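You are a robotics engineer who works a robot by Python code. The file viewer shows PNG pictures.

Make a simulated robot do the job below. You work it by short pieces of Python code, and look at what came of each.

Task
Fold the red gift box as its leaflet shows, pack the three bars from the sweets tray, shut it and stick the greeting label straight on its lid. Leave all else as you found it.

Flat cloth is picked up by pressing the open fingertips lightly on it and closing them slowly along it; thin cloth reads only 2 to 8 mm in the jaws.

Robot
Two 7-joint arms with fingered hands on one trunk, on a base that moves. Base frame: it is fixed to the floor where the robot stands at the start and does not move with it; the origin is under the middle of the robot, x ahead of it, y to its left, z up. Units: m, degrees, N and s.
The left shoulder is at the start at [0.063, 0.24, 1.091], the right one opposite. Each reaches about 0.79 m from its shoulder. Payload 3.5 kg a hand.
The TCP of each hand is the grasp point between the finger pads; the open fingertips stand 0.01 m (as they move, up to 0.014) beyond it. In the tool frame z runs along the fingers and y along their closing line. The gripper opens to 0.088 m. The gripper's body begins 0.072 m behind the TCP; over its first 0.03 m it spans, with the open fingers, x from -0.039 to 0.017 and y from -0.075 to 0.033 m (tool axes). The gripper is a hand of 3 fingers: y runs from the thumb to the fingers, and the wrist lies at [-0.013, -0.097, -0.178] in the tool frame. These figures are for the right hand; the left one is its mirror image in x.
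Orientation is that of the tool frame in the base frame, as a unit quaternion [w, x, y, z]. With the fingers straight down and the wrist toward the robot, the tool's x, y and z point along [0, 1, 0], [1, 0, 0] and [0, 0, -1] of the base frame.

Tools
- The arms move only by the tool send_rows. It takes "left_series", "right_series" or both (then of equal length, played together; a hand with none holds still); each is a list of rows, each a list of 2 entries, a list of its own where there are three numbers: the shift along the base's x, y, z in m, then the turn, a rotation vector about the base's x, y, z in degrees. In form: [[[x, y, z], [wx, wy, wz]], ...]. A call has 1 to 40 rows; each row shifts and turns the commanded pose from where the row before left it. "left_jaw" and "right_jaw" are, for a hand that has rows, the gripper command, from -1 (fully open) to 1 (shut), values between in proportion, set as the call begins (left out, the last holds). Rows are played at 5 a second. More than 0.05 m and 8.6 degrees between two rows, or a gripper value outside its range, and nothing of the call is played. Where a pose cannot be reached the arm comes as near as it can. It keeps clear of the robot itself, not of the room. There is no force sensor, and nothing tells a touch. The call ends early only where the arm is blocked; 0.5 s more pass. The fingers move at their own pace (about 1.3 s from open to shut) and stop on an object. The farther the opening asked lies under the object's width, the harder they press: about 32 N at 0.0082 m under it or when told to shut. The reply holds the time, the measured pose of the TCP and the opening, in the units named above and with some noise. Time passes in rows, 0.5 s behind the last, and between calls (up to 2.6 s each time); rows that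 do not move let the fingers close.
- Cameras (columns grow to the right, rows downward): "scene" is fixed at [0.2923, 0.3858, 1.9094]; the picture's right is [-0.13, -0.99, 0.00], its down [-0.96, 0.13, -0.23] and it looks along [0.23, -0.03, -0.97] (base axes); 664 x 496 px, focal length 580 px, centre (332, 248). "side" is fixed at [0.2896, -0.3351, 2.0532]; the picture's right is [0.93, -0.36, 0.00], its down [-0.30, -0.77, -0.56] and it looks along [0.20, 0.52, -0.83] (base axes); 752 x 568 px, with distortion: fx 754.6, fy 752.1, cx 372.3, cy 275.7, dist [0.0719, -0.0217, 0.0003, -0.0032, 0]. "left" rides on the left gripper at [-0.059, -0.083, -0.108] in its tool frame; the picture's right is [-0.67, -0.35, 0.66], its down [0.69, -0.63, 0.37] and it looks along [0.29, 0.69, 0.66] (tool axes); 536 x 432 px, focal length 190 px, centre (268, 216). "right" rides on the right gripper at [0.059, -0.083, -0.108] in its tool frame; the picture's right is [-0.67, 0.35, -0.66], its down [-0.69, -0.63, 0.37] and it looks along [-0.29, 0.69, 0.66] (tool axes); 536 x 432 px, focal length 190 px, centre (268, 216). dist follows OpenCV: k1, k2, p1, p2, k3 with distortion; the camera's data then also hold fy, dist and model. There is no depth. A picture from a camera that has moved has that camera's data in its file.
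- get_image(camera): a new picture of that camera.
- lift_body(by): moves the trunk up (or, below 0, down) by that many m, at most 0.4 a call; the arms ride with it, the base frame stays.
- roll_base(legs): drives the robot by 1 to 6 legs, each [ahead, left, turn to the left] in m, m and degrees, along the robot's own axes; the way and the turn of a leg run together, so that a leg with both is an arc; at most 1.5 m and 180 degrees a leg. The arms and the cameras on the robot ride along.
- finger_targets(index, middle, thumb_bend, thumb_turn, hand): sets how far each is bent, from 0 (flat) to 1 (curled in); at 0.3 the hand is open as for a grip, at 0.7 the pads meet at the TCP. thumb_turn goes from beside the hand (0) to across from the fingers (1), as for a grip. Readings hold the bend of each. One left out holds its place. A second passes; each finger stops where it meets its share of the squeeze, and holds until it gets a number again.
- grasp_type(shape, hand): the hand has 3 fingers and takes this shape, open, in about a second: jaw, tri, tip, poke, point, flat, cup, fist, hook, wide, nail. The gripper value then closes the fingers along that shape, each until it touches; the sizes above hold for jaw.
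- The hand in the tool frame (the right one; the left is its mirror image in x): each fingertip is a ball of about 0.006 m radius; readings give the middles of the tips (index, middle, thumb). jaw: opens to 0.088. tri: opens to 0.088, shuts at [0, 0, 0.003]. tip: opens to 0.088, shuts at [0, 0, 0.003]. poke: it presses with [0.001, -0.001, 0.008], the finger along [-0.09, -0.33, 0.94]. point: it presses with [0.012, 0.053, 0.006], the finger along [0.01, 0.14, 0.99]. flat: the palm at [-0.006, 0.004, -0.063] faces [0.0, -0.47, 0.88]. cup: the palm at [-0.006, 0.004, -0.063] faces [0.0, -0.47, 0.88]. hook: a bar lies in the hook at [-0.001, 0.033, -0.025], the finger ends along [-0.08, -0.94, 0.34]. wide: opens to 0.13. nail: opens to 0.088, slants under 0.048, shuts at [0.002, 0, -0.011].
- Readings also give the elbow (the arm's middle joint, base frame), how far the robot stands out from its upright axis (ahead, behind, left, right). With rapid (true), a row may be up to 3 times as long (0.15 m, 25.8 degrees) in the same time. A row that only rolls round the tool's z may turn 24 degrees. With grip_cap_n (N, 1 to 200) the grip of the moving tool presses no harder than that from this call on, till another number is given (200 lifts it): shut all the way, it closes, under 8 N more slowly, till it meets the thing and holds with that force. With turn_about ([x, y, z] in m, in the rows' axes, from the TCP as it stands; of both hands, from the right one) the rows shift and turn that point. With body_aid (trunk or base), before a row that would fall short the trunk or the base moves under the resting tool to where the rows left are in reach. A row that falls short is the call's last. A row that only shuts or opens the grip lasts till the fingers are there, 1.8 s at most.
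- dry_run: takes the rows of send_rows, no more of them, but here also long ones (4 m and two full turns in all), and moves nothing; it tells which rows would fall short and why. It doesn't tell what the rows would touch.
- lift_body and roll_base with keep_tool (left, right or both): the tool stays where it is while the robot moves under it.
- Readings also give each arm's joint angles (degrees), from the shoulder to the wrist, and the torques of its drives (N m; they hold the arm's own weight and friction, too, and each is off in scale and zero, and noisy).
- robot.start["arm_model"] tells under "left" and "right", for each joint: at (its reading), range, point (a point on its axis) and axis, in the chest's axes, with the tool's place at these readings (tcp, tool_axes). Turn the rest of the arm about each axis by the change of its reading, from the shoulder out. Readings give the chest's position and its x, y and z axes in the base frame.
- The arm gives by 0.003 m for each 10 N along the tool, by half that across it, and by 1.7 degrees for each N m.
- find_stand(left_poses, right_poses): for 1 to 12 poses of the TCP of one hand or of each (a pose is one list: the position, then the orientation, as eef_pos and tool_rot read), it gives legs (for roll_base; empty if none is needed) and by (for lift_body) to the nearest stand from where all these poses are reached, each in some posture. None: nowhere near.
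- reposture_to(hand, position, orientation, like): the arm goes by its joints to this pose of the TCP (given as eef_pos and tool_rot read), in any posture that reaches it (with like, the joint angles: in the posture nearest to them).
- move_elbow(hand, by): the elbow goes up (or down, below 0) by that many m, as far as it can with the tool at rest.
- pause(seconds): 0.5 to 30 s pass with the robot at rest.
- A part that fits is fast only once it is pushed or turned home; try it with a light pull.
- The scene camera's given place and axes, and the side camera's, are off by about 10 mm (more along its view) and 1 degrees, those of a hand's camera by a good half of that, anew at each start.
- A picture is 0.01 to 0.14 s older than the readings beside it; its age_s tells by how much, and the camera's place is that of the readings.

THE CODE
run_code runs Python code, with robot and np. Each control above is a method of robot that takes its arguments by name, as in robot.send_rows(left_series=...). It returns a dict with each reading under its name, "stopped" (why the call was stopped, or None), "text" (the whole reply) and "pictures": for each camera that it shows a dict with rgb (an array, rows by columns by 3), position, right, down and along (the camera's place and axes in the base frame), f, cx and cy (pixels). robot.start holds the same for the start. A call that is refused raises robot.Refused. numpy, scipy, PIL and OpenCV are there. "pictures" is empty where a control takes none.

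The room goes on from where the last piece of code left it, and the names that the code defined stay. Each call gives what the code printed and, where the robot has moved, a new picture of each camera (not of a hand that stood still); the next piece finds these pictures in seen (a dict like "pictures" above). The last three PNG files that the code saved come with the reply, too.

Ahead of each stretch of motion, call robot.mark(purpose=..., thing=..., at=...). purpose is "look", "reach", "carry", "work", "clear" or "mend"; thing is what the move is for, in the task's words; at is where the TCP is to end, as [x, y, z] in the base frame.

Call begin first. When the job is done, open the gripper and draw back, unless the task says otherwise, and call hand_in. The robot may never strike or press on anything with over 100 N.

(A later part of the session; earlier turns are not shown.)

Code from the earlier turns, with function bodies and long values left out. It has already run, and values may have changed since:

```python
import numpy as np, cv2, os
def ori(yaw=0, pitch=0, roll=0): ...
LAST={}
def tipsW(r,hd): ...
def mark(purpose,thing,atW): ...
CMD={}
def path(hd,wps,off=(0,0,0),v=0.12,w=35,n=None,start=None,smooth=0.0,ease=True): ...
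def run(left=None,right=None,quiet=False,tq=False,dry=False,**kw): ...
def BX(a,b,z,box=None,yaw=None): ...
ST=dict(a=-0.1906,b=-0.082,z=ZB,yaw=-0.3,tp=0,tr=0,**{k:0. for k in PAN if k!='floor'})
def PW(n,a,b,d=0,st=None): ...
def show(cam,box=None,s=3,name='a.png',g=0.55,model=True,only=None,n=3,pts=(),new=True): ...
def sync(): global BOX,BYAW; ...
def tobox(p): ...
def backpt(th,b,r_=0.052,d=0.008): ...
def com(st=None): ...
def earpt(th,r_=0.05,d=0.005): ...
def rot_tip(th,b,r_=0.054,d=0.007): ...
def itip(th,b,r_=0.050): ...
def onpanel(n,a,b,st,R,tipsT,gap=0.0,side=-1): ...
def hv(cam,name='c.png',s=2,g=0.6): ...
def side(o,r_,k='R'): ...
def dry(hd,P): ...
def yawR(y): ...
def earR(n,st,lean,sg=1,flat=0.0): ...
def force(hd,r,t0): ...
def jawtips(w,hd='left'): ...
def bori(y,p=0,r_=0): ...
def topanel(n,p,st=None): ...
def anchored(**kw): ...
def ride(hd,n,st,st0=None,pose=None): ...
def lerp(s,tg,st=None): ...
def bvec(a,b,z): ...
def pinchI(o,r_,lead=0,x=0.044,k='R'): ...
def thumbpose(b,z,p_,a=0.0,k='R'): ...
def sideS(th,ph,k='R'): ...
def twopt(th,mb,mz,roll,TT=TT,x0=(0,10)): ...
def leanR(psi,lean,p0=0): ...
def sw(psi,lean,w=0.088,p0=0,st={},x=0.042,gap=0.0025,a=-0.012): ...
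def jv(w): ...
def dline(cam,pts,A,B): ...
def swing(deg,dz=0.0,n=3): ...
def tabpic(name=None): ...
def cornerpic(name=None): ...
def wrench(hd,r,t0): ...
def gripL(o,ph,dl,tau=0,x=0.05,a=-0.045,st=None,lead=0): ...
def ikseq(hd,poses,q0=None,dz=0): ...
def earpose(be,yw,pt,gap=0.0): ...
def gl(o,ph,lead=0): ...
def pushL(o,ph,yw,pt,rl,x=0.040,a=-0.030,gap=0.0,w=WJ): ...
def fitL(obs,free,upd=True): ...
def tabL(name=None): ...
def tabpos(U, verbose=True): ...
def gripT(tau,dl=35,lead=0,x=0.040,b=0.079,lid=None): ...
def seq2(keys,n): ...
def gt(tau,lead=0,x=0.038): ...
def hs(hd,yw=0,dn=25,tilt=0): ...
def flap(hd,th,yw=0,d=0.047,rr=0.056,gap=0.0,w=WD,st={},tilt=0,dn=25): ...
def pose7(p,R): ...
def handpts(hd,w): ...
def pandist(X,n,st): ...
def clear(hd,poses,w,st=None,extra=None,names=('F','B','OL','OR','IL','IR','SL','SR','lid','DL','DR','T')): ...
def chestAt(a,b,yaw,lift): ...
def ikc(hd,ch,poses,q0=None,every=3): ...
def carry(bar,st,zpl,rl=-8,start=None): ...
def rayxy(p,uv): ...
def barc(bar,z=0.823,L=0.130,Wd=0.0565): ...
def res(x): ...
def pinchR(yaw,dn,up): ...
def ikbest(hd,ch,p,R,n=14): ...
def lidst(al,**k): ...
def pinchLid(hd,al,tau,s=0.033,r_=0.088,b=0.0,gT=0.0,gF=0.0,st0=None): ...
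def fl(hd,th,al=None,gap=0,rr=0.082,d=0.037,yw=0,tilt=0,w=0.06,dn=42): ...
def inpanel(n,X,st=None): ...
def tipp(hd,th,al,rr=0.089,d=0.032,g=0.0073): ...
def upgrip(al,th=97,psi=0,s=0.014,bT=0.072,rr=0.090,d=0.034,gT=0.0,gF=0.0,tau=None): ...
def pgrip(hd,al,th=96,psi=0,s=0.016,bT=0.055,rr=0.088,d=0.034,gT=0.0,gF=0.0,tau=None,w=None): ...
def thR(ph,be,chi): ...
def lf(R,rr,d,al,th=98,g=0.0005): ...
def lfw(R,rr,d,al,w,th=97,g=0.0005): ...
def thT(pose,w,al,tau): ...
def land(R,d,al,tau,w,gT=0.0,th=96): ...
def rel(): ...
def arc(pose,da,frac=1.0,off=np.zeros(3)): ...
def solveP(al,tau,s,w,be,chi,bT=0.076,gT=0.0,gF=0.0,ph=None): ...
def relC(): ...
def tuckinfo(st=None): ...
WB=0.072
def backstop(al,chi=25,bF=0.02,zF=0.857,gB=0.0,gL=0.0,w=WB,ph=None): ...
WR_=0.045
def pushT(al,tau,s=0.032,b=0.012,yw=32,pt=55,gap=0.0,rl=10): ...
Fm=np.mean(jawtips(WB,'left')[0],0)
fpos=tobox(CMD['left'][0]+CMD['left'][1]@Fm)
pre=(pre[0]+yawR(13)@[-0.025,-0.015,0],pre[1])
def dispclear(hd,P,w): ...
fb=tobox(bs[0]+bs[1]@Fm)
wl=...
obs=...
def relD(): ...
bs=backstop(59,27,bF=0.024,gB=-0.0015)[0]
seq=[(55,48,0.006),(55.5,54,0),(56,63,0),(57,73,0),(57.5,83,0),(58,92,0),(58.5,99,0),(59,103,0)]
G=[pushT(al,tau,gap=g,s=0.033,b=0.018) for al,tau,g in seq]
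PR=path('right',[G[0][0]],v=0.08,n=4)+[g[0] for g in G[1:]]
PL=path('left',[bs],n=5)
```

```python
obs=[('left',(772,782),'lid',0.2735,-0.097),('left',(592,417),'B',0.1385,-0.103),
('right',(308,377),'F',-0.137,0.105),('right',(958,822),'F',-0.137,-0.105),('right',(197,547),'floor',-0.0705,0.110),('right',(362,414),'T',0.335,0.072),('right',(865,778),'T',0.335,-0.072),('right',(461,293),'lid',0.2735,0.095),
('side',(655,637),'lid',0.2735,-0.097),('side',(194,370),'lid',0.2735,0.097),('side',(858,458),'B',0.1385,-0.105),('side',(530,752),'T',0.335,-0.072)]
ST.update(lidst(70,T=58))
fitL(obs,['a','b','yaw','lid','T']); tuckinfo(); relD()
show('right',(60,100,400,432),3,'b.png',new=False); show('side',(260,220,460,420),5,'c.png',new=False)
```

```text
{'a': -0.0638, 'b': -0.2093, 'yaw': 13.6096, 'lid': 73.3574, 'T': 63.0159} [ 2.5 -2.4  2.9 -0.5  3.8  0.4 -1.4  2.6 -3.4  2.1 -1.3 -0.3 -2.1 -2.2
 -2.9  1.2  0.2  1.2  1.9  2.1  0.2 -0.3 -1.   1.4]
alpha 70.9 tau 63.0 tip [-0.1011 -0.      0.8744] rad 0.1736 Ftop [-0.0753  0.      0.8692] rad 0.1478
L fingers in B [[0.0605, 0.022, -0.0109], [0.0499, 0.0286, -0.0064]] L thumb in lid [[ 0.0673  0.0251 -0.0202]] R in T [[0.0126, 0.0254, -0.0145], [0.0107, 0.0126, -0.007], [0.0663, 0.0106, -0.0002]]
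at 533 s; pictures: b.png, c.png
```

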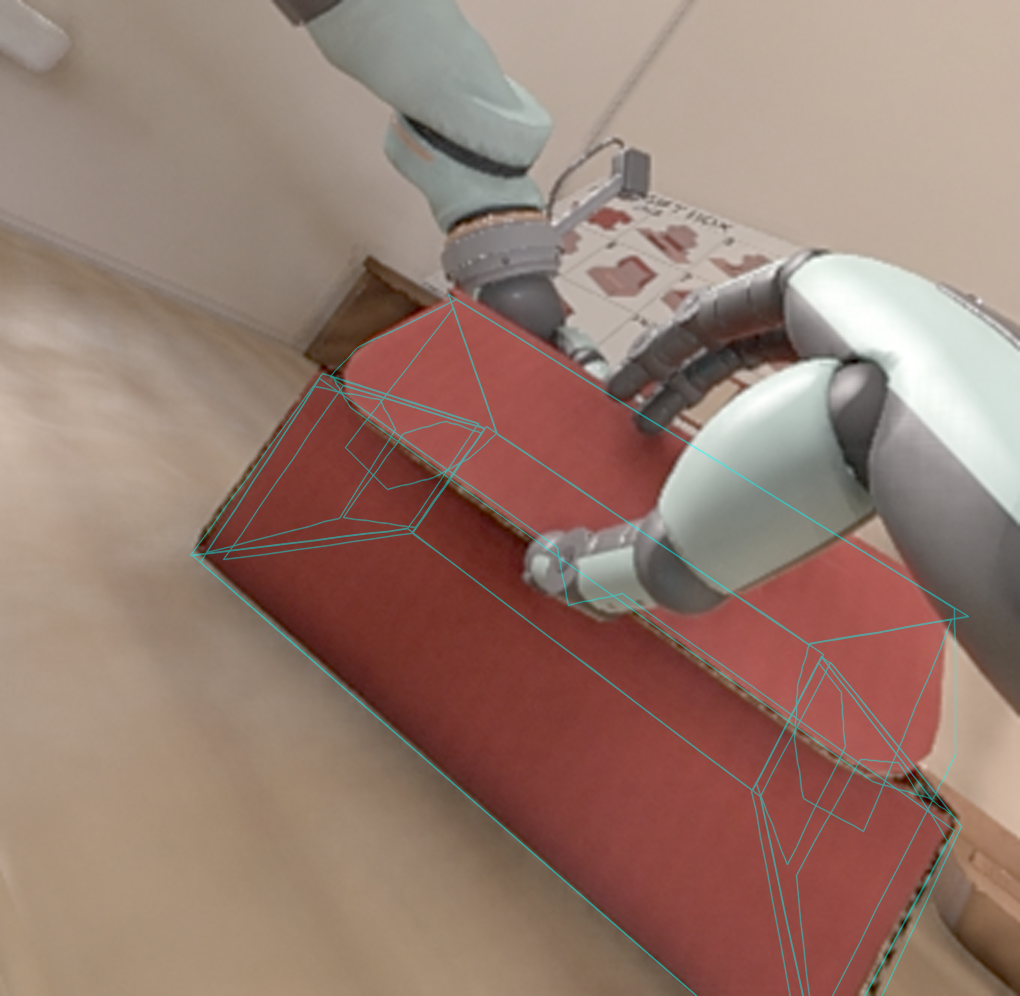

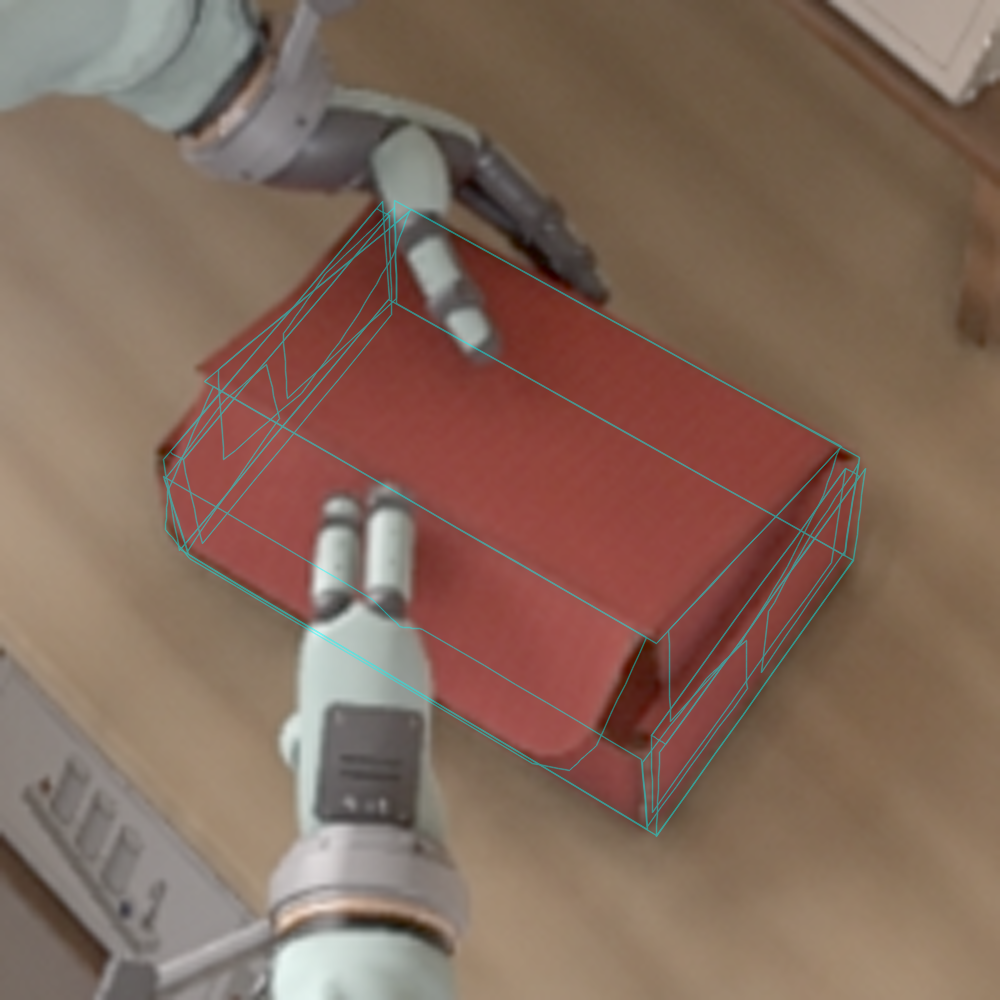

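```python
ST.update(a=-0.0640,b=-0.2078,yaw=13.5); sync()
def fingerpts(hd,w):
    H,rad=handpts(hd,w); X=[];Rr=[]
    for ch_ in ((0,1,2,3,4),(5,6,7,8,9),(10,11,12,13)):
        for i,j in zip(ch_[:-1],ch_[1:]):
            for t in np.linspace(0,1,8,endpoint=False): X.append(H[i]*(1-t)+H[j]*t); Rr.append(rad[i]*(1-t)+rad[j]*t)
    return np.array(X),np.array(Rr)
FX,FR_=fingerpts('right',0.0); Fr=np.mean(jawtips(0,'right')[0],0)
def edgepush(al,tau,dz,pt,yw=10,b=0.018,gap=0.0):
    st=dict(ST,**lidst(al,T=tau)); R=ori(ST['yaw']+yw,pt,0); tip=tobox(PW('T',0.335,0,-0.0012,st))
    a=tip[0]-0.04
    while True:
        p=BX(a,b,tip[2]+dz)-R@Fr; d=pandist(p+FX@R.T,'T',st)-FR_
        if d.min()<=gap: break
        a+=0.0003
    return (p,R),st,np.round([a,tip[2]+dz],4),int(d.argmin()),np.round(tip[[0,2]],4)
EP=[(57,46,-0.018,12),(57,55,-0.017,12),(57,64,-0.015,13),(57.5,73,-0.011,15),(58,82,-0.006,18),(58,91,0.0,22),(58.5,99,0.006,26),(59,105,0.009,28)]
G=[edgepush(*e) for e in EP]
for e,g in zip(EP,G): print(e,g[2:],)
clear('right',[g[0] for g in G],0.0,[g[1] for g in G])
f0=tobox(CMD['right'][0]+CMD['right'][1]@np.mean(jawtips(WR_,'right')[0],0)); print(f0)
pre=edgepush(57,46,-0.018,12,gap=0.014)[0]
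R0_=CMD['right'][1]; Fo=np.mean(jawtips(WR_,'right')[0],0)
PA=path('right',[(BX(-0.082,0.016,0.945),None),(BX(-0.125,0.016,0.962),ori(ST['yaw']+28,48,8))],off=Fo,v=0.08,smooth=0.15)
PB=path('right',[(pre[0]+yawR(13.5)@[-0.012,0,0.006],ori(ST['yaw']+14,22,2)),pre],start=PA[-1],v=0.08,smooth=0.2)
clear('right',PB,0.0,dict(ST,**lidst(57,T=46))); print(len(PA),len(PB))
for x in ikseq('right',PA+PB+[g[0] for g in G])[::3]: print('  ',x)
```

```text
(57, 46, -0.018, 12) (array([-0.1184,  0.9138]), 43, array([-0.1009,  0.9318]))
(57, 55, -0.017, 12) (array([-0.1151,  0.9055]), 42, array([-0.0982,  0.9225]))
(57, 64, -0.015, 13) (array([-0.1094,  0.8988]), 41, array([-0.094 ,  0.9138]))
(57.5, 73, -0.011, 15) (array([-0.1022,  0.8934]), 39, array([-0.0889,  0.9044]))
(58, 82, -0.006, 18) (array([-0.0933,  0.8901]), 36, array([-0.0824,  0.8961]))
(58, 91, 0.0, 22) (array([-0.0838,  0.8904]), 33, array([-0.0747,  0.8904]))
(58.5, 99, 0.006, 26) (array([-0.0742,  0.8911]), 32, array([-0.0672,  0.8851]))
(59, 105, 0.009, 28) (array([-0.068 ,  0.8907]), 32, array([-0.0613,  0.8817]))
right {'F': '9@7/10', 'lid': '14@7/7', 'T': '-0@6/5'}
[-0.06685241  0.01894536  0.91258692]
right {'T': '15@7/7'}
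7 8
   (array([ 27,  12, -38,  97, -11, -17,  50]), np.float64(0.0001), 34, array([-0.46, -0.59,  0.88]), array([-0.28, -0.37,  0.92]))
   (array([ 27,  14, -40, 107,  -5, -29,  52]), np.float64(0.0), 36, array([-0.46, -0.61,  0.88]), array([-0.31, -0.38,  0.96]))
   (array([ 25,  15, -42, 118,   1, -46,  52]), np.float64(0.0), 26, array([-0.47, -0.61,  0.88]), array([-0.34, -0.38,  0.99]))
   (array([ 28,   8, -41, 118,  10, -71,  54]), np.float64(0.0), 25, array([-0.46, -0.57,  0.88]), array([-0.35, -0.35,  1.02]))
   (array([ 31,  -5, -37, 113,  16, -97,  55]), np.float64(0.0), 18, array([-0.46, -0.51,  0.89]), array([-0.34, -0.31,  1.05]))
   (array([  36,  -11,  -31,  103,   19, -104,   56]), np.float64(0.0), 12, array([-0.45, -0.47,  0.9 ]), array([-0.31, -0.28,  1.07]))
   (array([ 37,  -7, -34, 100,  16, -95,  56]), np.float64(0.0), 16, array([-0.44, -0.49,  0.9 ]), array([-0.3 , -0.28,  1.04]))
   (array([ 38,  -1, -39,  97,   5, -78,  59]), np.float64(0.0), 22, array([-0.43, -0.52,  0.9 ]), array([-0.29, -0.29,  1.01]))
at 533 s; pictures: none, as the robot has not moved
```

```python
YW=22
pre=edgepush(57,46,-0.018,12,yw=YW,gap=0.014)[0]
PB=path('right',[(pre[0]+yawR(13.5)@[-0.012,0,0.006],ori(ST['yaw']+24,22,2)),pre],start=PA[-1],v=0.08,smooth=0.2)
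for x in ikseq('right',PA+PB)[::4]: print('  ',x)
mark('mend','tuck of the lid',pre[0])
r=run(right=PA,quiet=True)
r=run(right=PB,right_jaw=1,grip_cap_n=20)
ST.update(lidst(57,T=46)); relD()
show('left',(130,60,536,432),2.4,'a.png',n=2); show('right',(60,60,400,400),3,'b.png',n=2); show('side',(260,220,460,420),5,'c.png',n=2)
```

```text
(array([ 27,  12, -38,  97, -11, -17,  50]), np.float64(0.0001), 34, array([-0.46, -0.59,  0.88]), array([-0.28, -0.37,  0.92]))
   (array([ 26,  15, -41, 112,  -3, -36,  52]), np.float64(0.0), 32, array([-0.46, -0.61,  0.88]), array([-0.32, -0.38,  0.97]))
   (array([ 29,  14, -42, 119,  11, -61,  52]), np.float64(0.0), 25, array([-0.45, -0.6 ,  0.88]), array([-0.34, -0.37,  1.01]))
   (array([ 38,   4, -38, 112,  33, -98,  55]), np.float64(0.0), 26, array([-0.42, -0.54,  0.9 ]), array([-0.32, -0.32,  1.06]))
R t537.0 p[-0.2081 -0.2257  0.9173] ypr[35.5 12.2 -0.2] w0.0000 err[-1.9 -1.7  1.8] 0.3deg
   q [  48   12  -46  111   43 -102   70] elb [-0.36 -0.56  0.94] bend [0.69, 0.7, 0.7, 1.0] tips [[-0.2074, -0.219, 0.9142], [-0.1993, -0.2312, 0.9155], [-0.2125, -0.2292, 0.9126]]
L fingers in B [[0.0592, 0.0208, -0.0087], [0.0495, 0.0268, -0.0013]] L thumb in lid [[ 0.0713  0.0232 -0.0034]] R in T [[0.1055, 0.0226, 0.0066], [0.1003, 0.0088, 0.0065], [0.113, 0.0138, 0.0066]]
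at 537 s; pictures: scene, right, side, a.png, b.png, c.png
```

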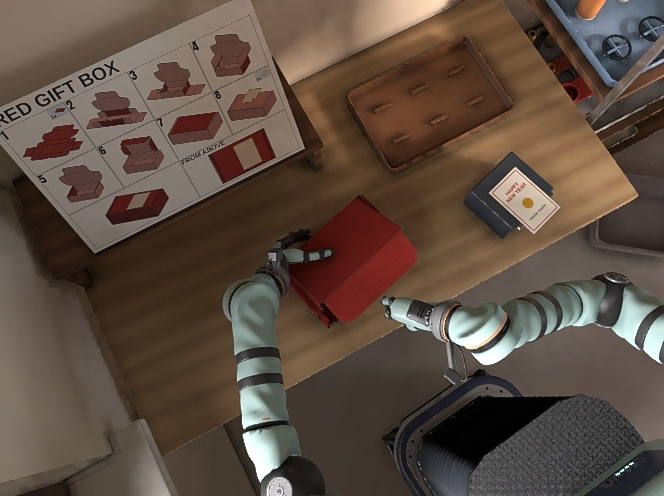

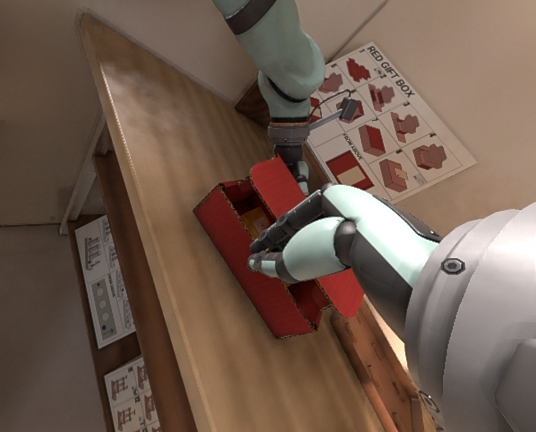

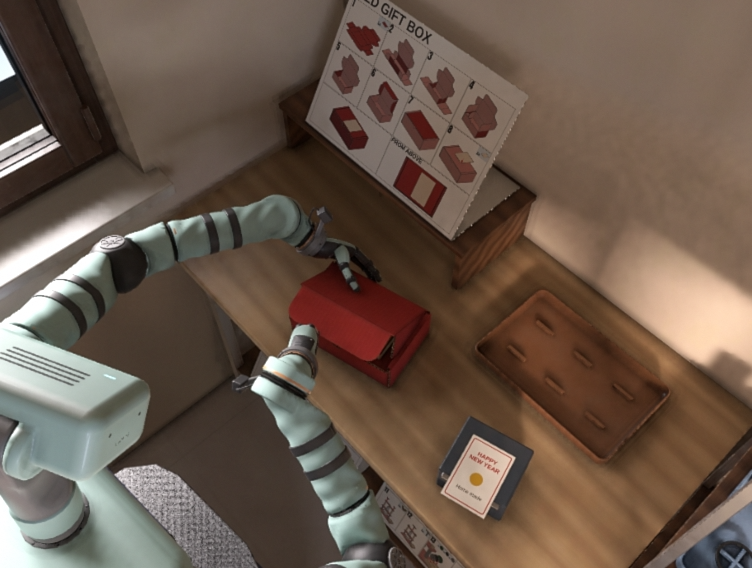

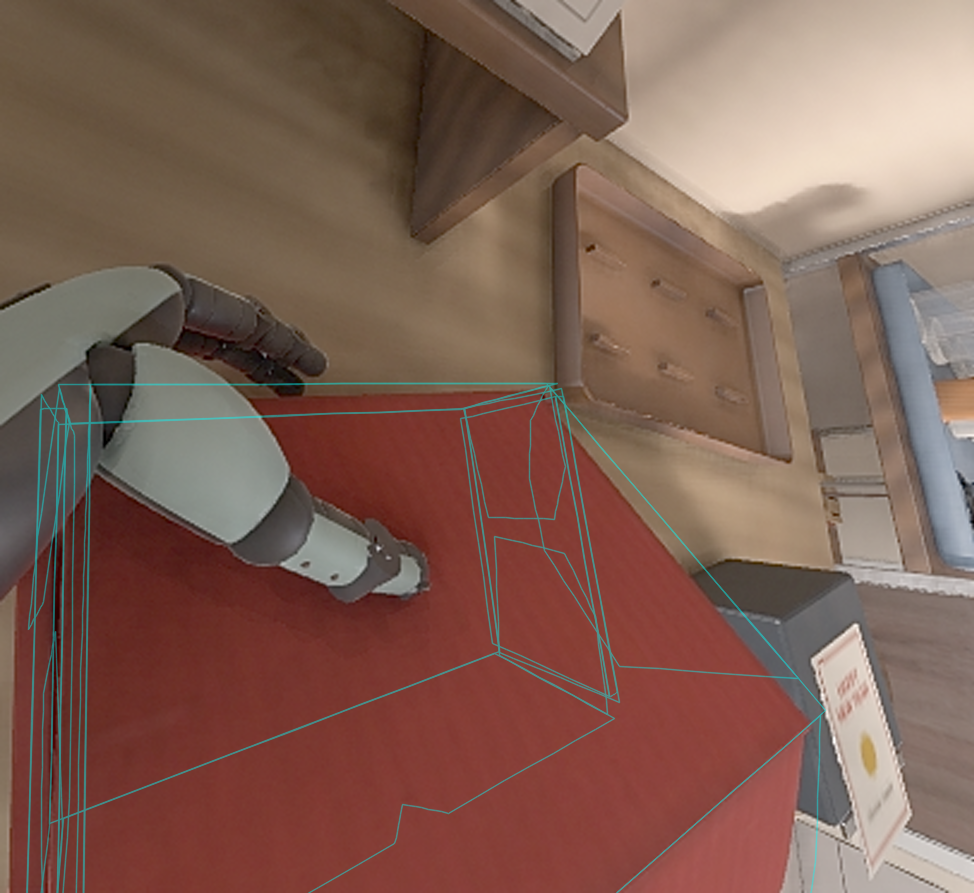

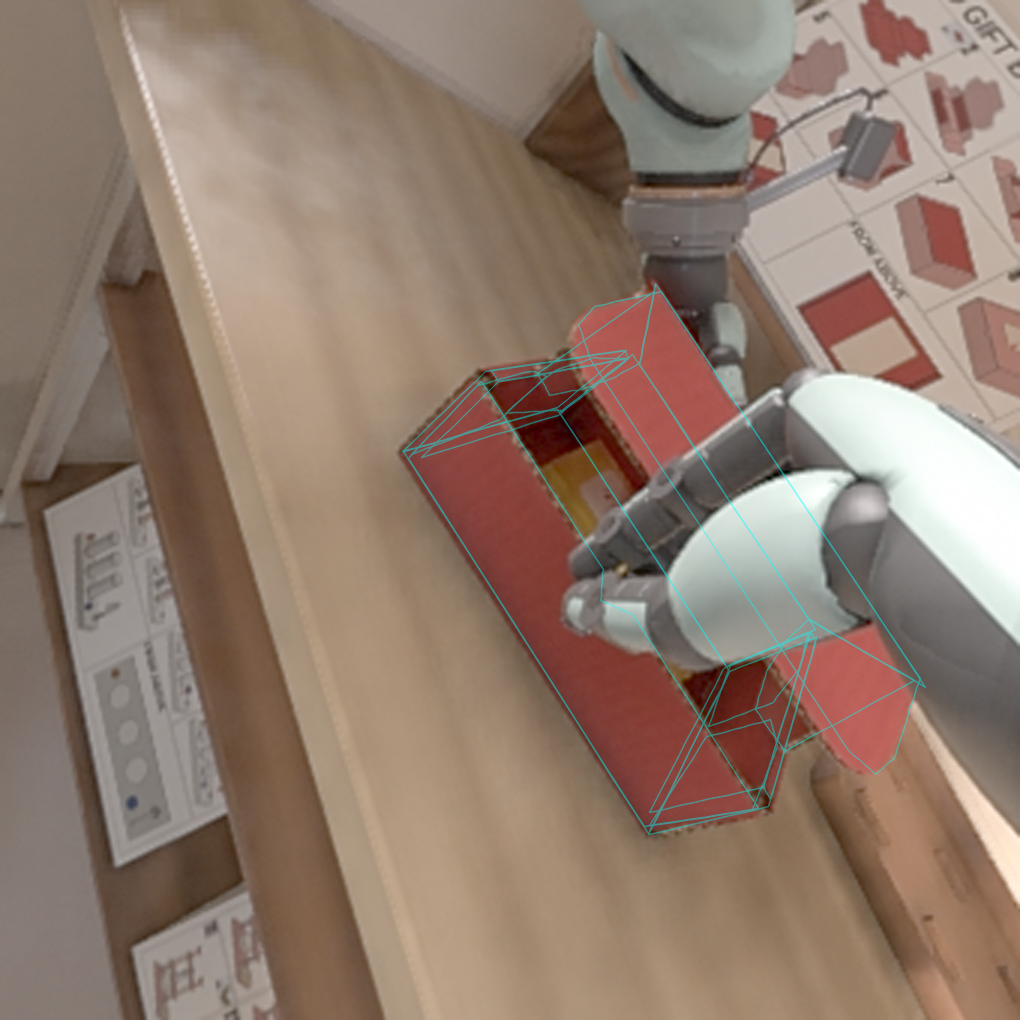

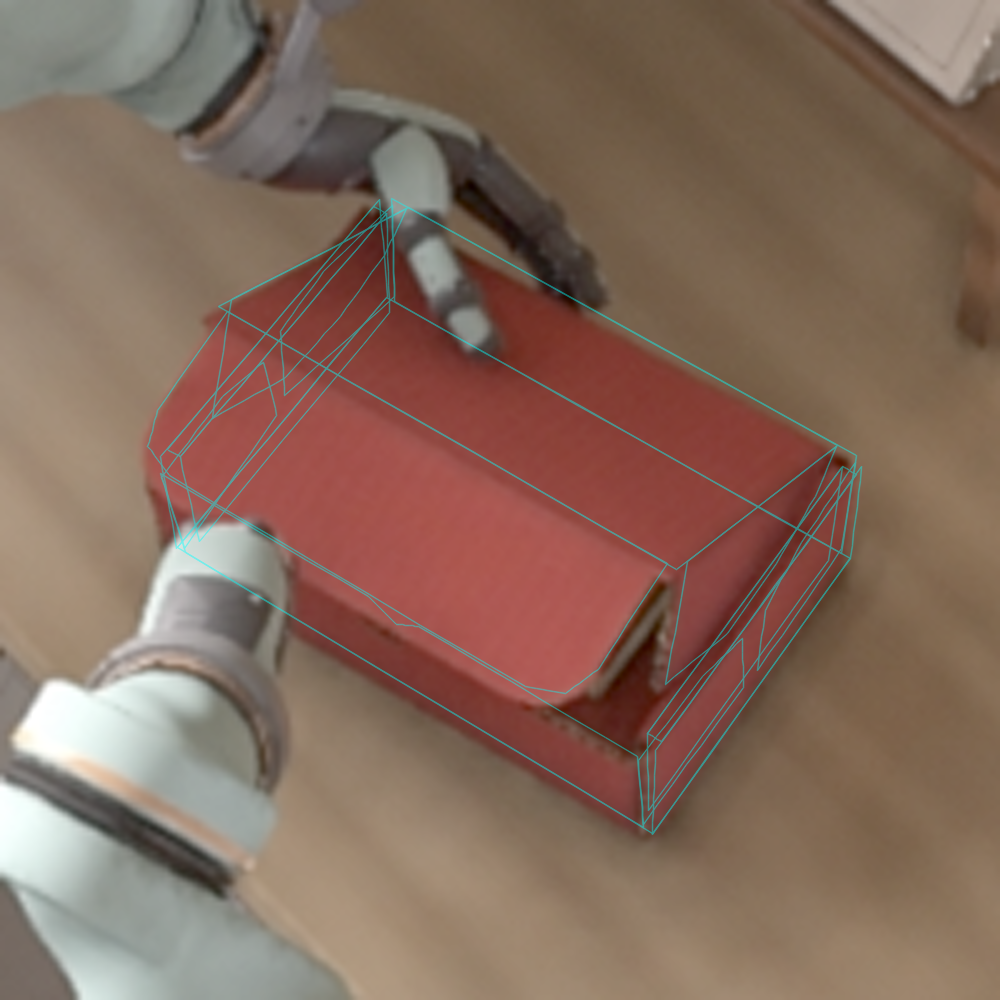

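```python
ST.update(a=-0.0672,b=-0.2075,yaw=13.6); sync()
EP=[(58,46,-0.018,12),(58,54,-0.017,12),(58,62,-0.016,13),(58,70,-0.013,14),(58,78,-0.009,16),(58,86,-0.004,19)]
G=[edgepush(*e,yw=YW) for e in EP]
for e,g in zip(EP,G): print(e,g[2:])
mark('work','tuck of the lid',G[-1][0][0])
r=run(right=path('right',[G[0][0]],n=2)+[g[0] for g in G[1:]],tq=True)
ST.update(lidst(58,T=84)); relD()
show('left',(130,60,536,432),2.4,'a.png',n=2); show('right',(60,60,400,400),3,'b.png',n=2); show('side',(260,220,460,420),5,'c.png',n=2)
```

```text
(58, 46, -0.018, 12) (array([-0.1206,  0.9108]), 43, array([-0.1019,  0.9288]))
(58, 54, -0.017, 12) (array([-0.1175,  0.9035]), 42, array([-0.0994,  0.9205]))
(58, 62, -0.016, 13) (array([-0.113 ,  0.8968]), 42, array([-0.0958,  0.9128]))
(58, 70, -0.013, 14) (array([-0.1066,  0.8926]), 40, array([-0.0912,  0.9056]))
(58, 78, -0.009, 16) (array([-0.0992,  0.8901]), 38, array([-0.0856,  0.8991]))
(58, 86, -0.004, 19) (array([-0.0906,  0.8894]), 35, array([-0.0791,  0.8934]))
R t538.9 p[-0.1668 -0.2158  0.8908] ypr[35.9 18.9 -0.5] w0.0000 err[-0.8 -2.3  0.5] 0.6deg
   q [ 48  15 -48 103  30 -81  64] elb [-0.37 -0.58  0.94] bend [0.71, 0.72, 0.7, 1.0] tips [[-0.1726, -0.2113, 0.8879], [-0.1599, -0.2226, 0.8889], [-0.1669, -0.2165, 0.8898]]
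   tq [7.24, 0.95, 3.78, 2.11, -0.68, 0.36, 0.06]
L fingers in B [[0.0597, 0.0195, -0.0117], [0.05, 0.0255, -0.0043]] L thumb in lid [[ 0.0692  0.0219 -0.0061]] R in T [[0.0807, 0.0211, -0.0148], [0.074, 0.0071, -0.0078], [0.0767, 0.0147, -0.0125]]
at 544 s; pictures: scene, right, side, a.png, b.png, c.png
```

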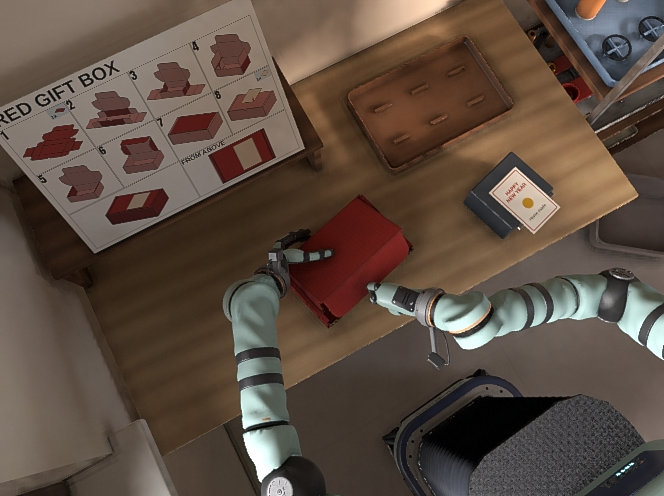

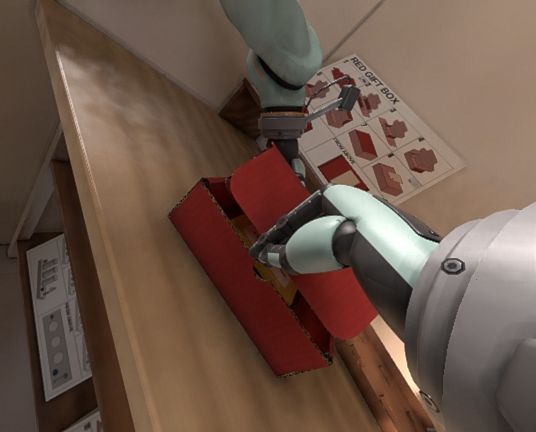

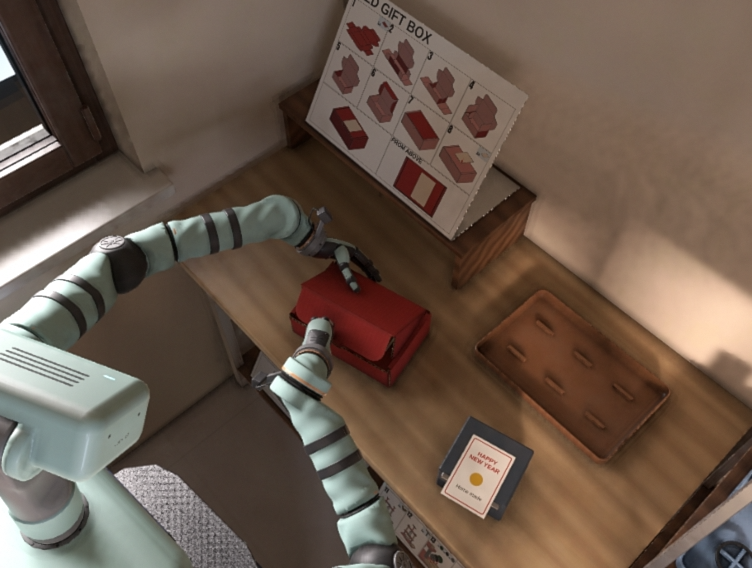

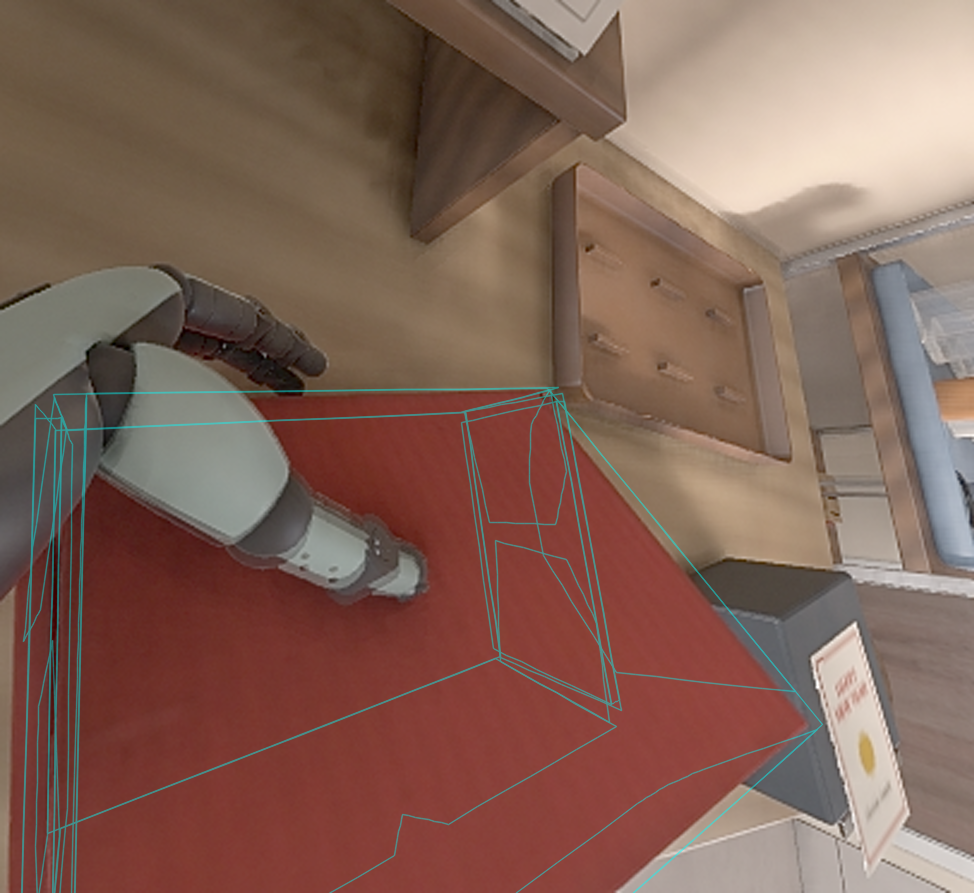

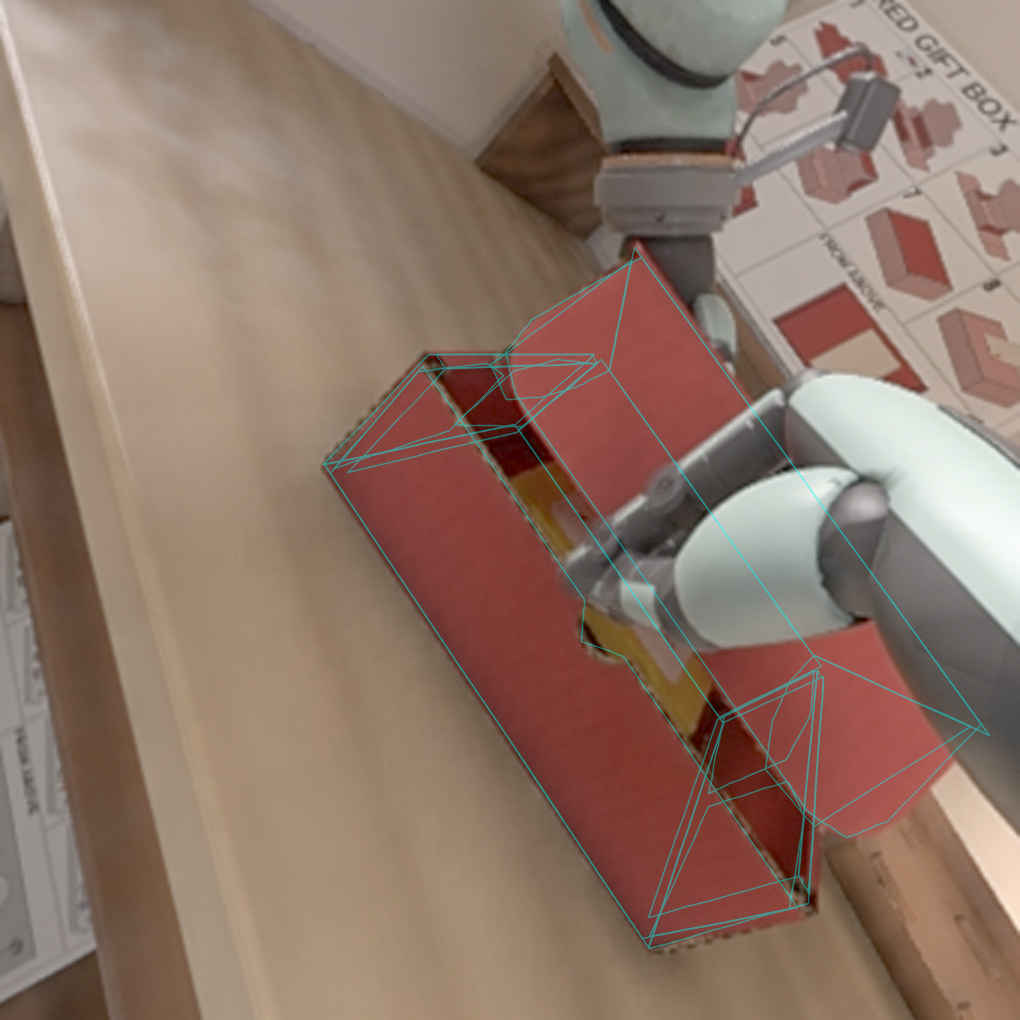

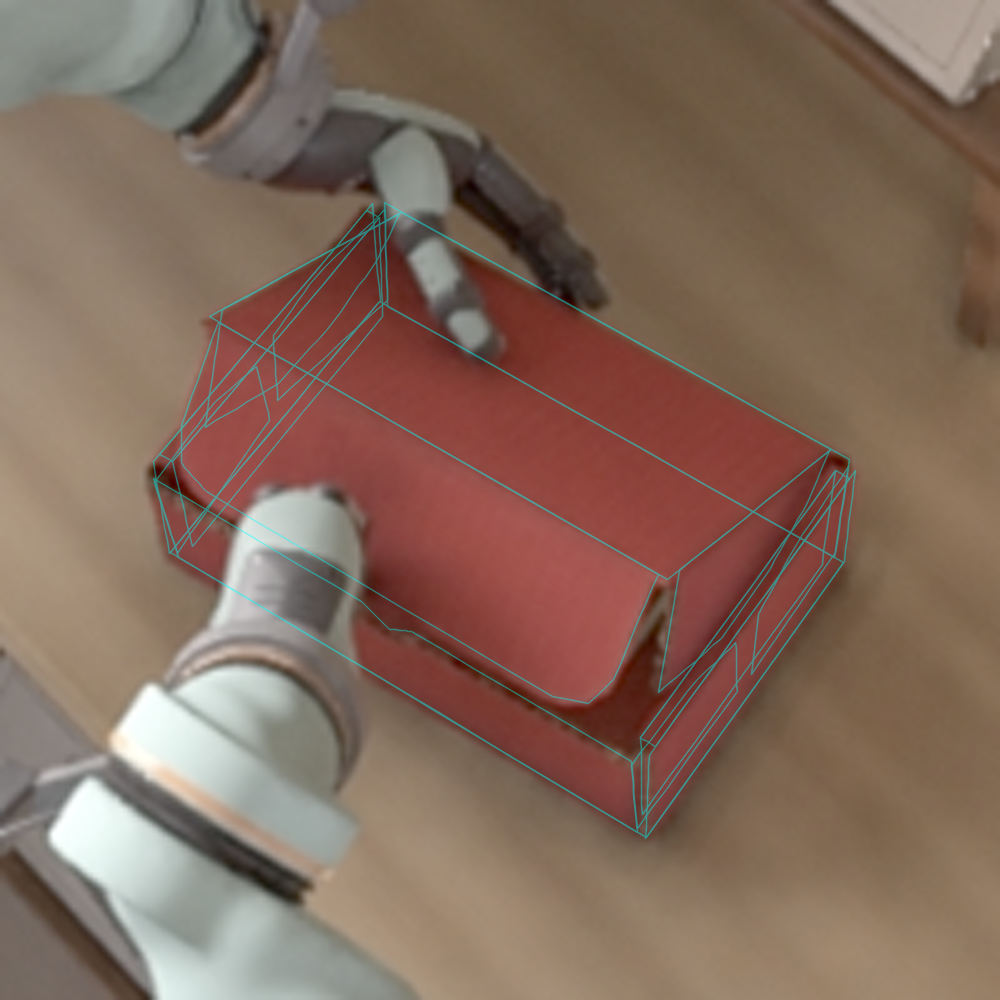

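```python
EP=[(58.5,92,0.001,21),(58.5,98,0.005,24),(59,103,0.008,26),(59,106,0.009,27)]
G=[edgepush(*e,yw=YW) for e in EP]
for e,g in zip(EP,G): print(e,g[2:])
r=run(right=[g[0] for g in G],tq=True)
ST.update(lidst(58.5,T=102)); relD()
show('right',(100,100,400,400),3.4,'b.png',n=1); show('scene',(270,180,430,340),6,'a.png',n=1); show('side',(260,220,460,420),5,'c.png',n=1)
```

```text
(58.5, 92, 0.001, 21) (array([-0.0842,  0.8895]), 32, array([-0.0739,  0.8885]))
(58.5, 98, 0.005, 24) (array([-0.077 ,  0.8906]), 32, array([-0.0682,  0.8856]))
(59, 103, 0.008, 26) (array([-0.0716,  0.8903]), 32, array([-0.0634,  0.8823]))
(59, 106, 0.009, 27) (array([-0.0685,  0.8904]), 32, array([-0.0603,  0.8814]))
R t547.1 p[-0.1465 -0.2077  0.8923] ypr[35.9 27.  -0.5] w0.0000 err[-1.9  0.7  2. ] 0.5deg
   q [ 47  16 -50 100  19 -69  63] elb [-0.37 -0.58  0.94] bend [0.72, 0.72, 0.7, 1.0] tips [[-0.1519, -0.2038, 0.8888], [-0.139, -0.2159, 0.8894], [-0.1428, -0.2075, 0.8936]]
   tq [7.8, 1.37, 4.19, 1.59, -0.85, 0.07, 0.01]
L fingers in B [[0.0602, 0.0198, -0.0124], [0.0494, 0.0262, -0.0073]] L thumb in lid [[ 0.0678  0.0217 -0.0082]] R in T [[0.0626, 0.0235, -0.0191], [0.0588, 0.0087, -0.0101], [0.0554, 0.0178, -0.0131]]
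at 550 s; pictures: scene, right, side, b.png, a.png, c.png
```

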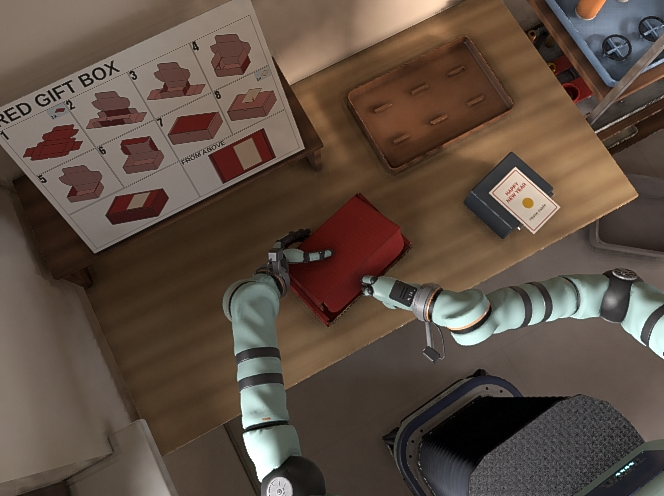

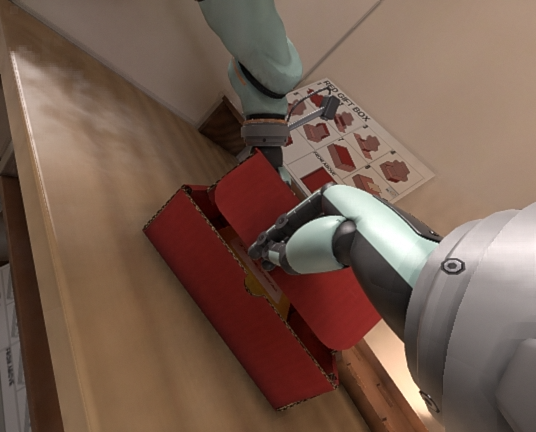

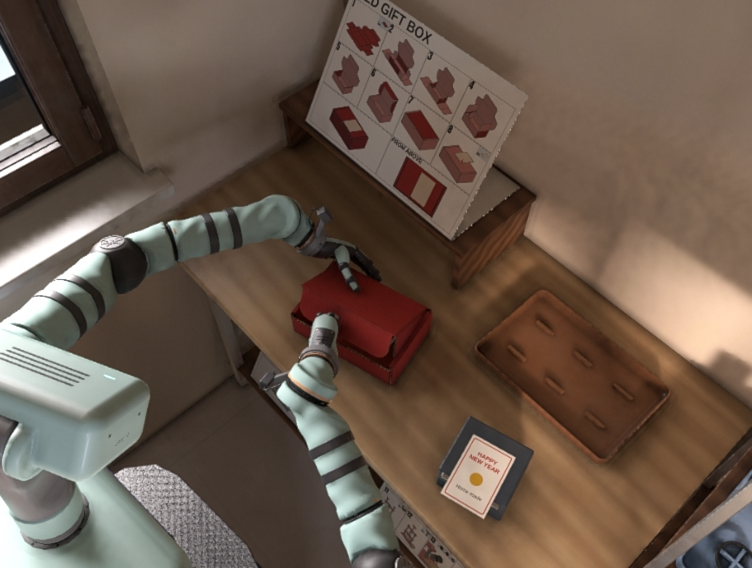

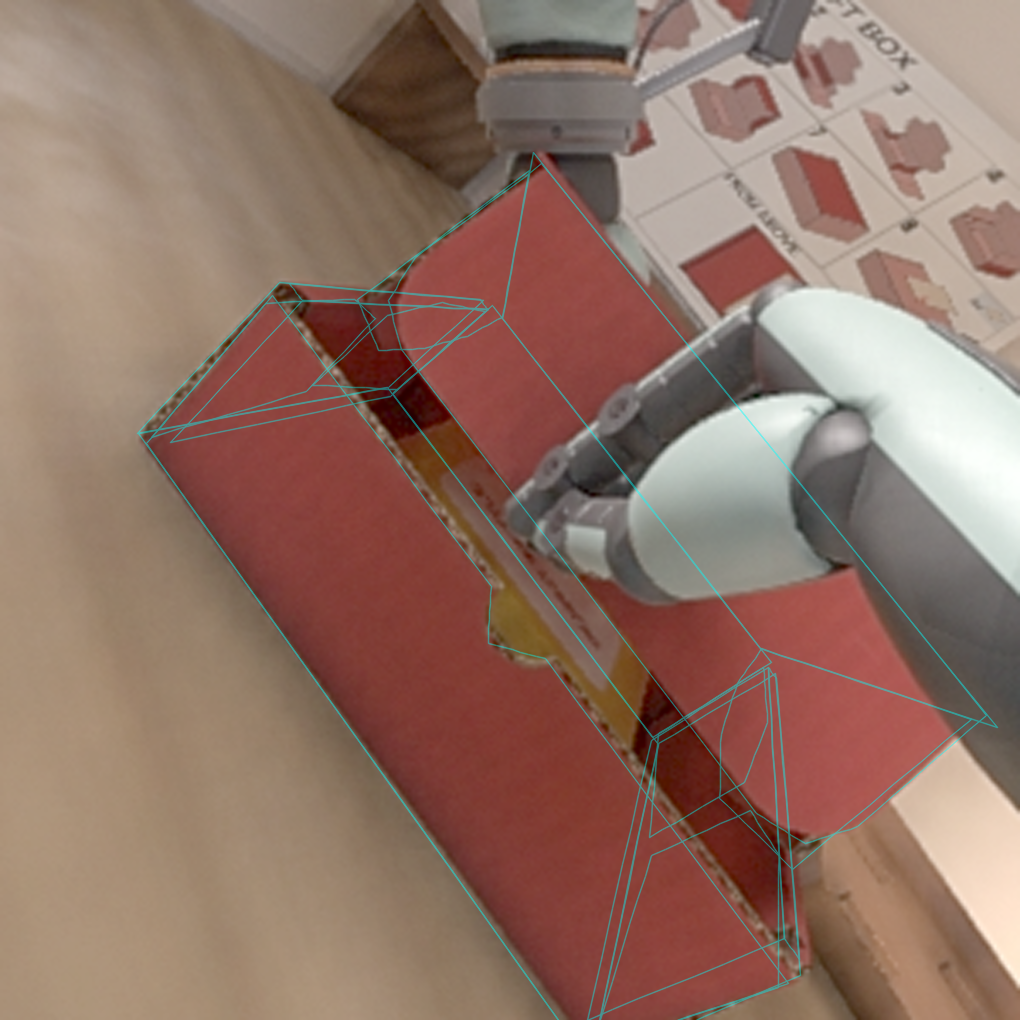

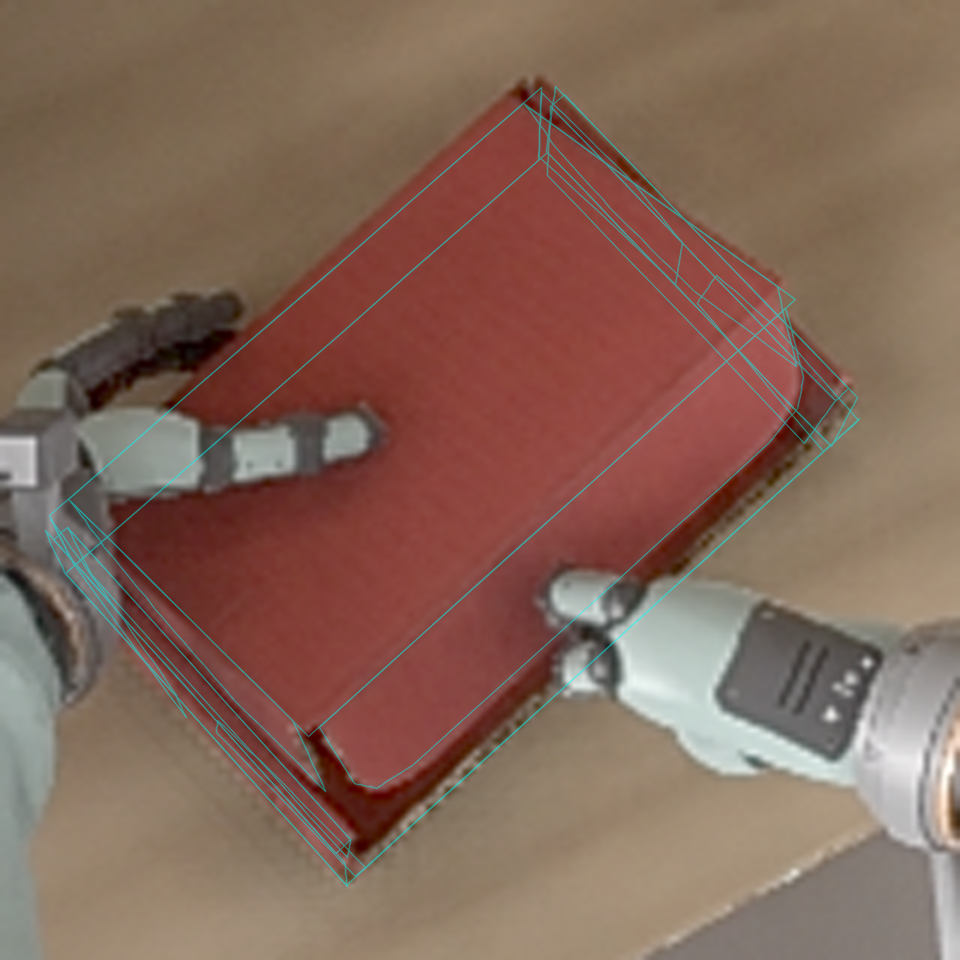

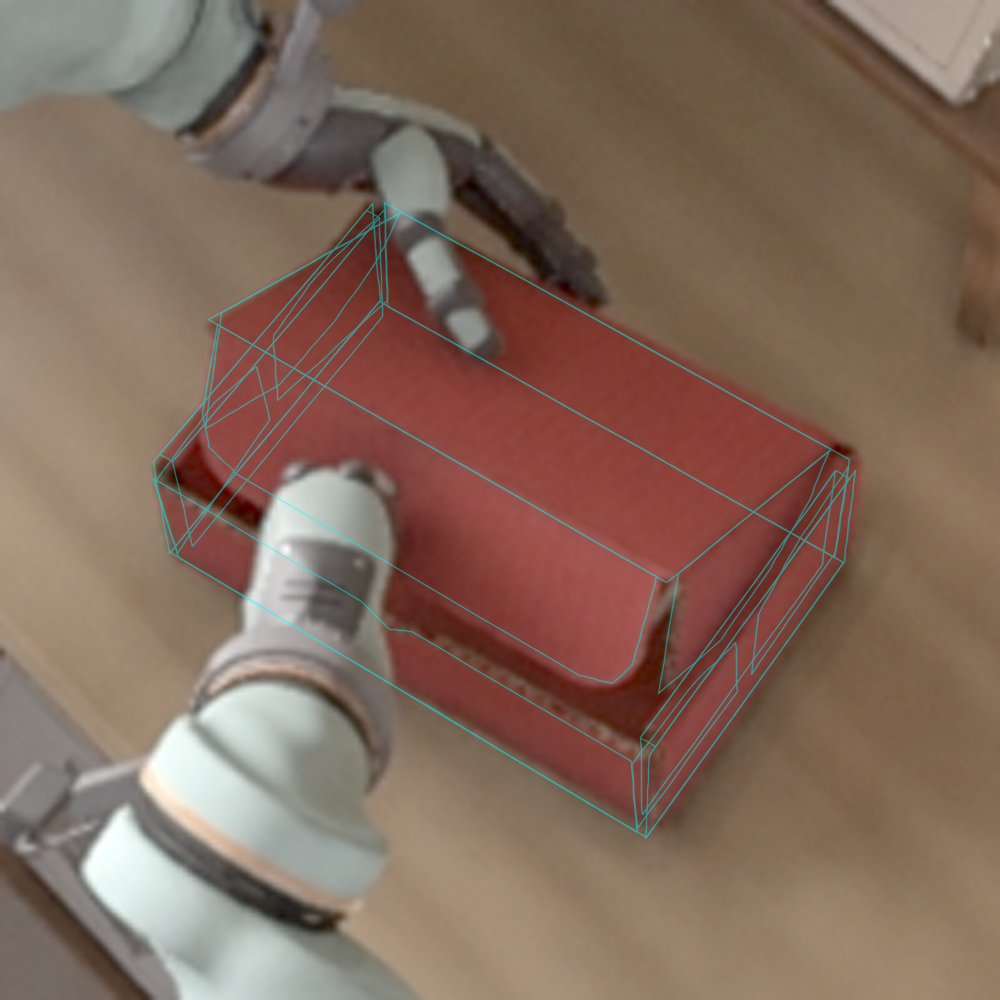

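```python
ST.update(a=-0.0645,b=-0.2070,yaw=13.8); sync()
HP=BX(0.0725,0,0.8690); HA=yawR(ST['yaw'])@[0,-1.,0]
L0=CMD['left']; das=[2,5,8,11,14,16]
PL=[arc(L0,d) for d in das]
fr=CMD['right'][0]+CMD['right'][1]@Fr; print(tobox(fr))
PR=path('right',[(fr+yawR(13.8)@[0.003,0,-0.001],ori(35.6,31,0)),(fr+yawR(13.8)@[0.002,0,-0.002],ori(35.6,37,0))],off=Fr,n=6,ease=False)
mark('work','lid of the box',PL[-1][0])
r=run(left=PL,right=PR,tq=True)
ST.update(lidst(73,T=94)); relD()
show('right',(100,100,400,432),3,'b.png',n=1); show('scene',(270,180,430,340),6,'a.png',n=1); show('side',(260,220,460,420),5,'c.png',n=1)
```

```text
[-0.07116241  0.01839742  0.89037061]
L t553.0 p[-0.026  -0.1714  0.8839] ypr[ 52.7 -45.1 -54.8] w0.0735 err[-0.3 -0.3  5.3] 1.1deg
   q [ 60  43 -54  64 114 -39  61] elb [-0.39  0.06  1.04] bend [0.38, 0.37, 0.36, 0.95] tips [[0.0124, -0.1672, 0.8694], [0.0065, -0.1635, 0.8571], [-0.0621, -0.1862, 0.9064]]
   tq [8.71, 1.6, -0.64, 2.55, -0.72, -1.65, -0.94]
R t553.0 p[-0.1449 -0.2097  0.8887] ypr[35.7 37.  -0.1] w0.0000 err[-2.3 -1.9  1.5] 0.1deg
   q [ 42  17 -51 100   2 -56  67] elb [-0.39 -0.59  0.92] bend [0.71, 0.74, 0.7, 1.0] tips [[-0.1465, -0.2031, 0.8883], [-0.1422, -0.219, 0.8859], [-0.1419, -0.2077, 0.8912]]
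   tq [6.99, 0.0, 3.5, 2.37, -0.63, 0.33, 0.09]
L fingers in B [[0.0679, 0.0203, -0.0118], [0.0554, 0.0253, -0.0074]] L thumb in lid [[ 0.0727  0.0197 -0.0148]] R in T [[0.0266, 0.0233, -0.0166], [0.0287, 0.0069, -0.0157], [0.0229, 0.0178, -0.0139]]
at 556 s; pictures: scene, right, left, side, b.png, a.png, c.png
```

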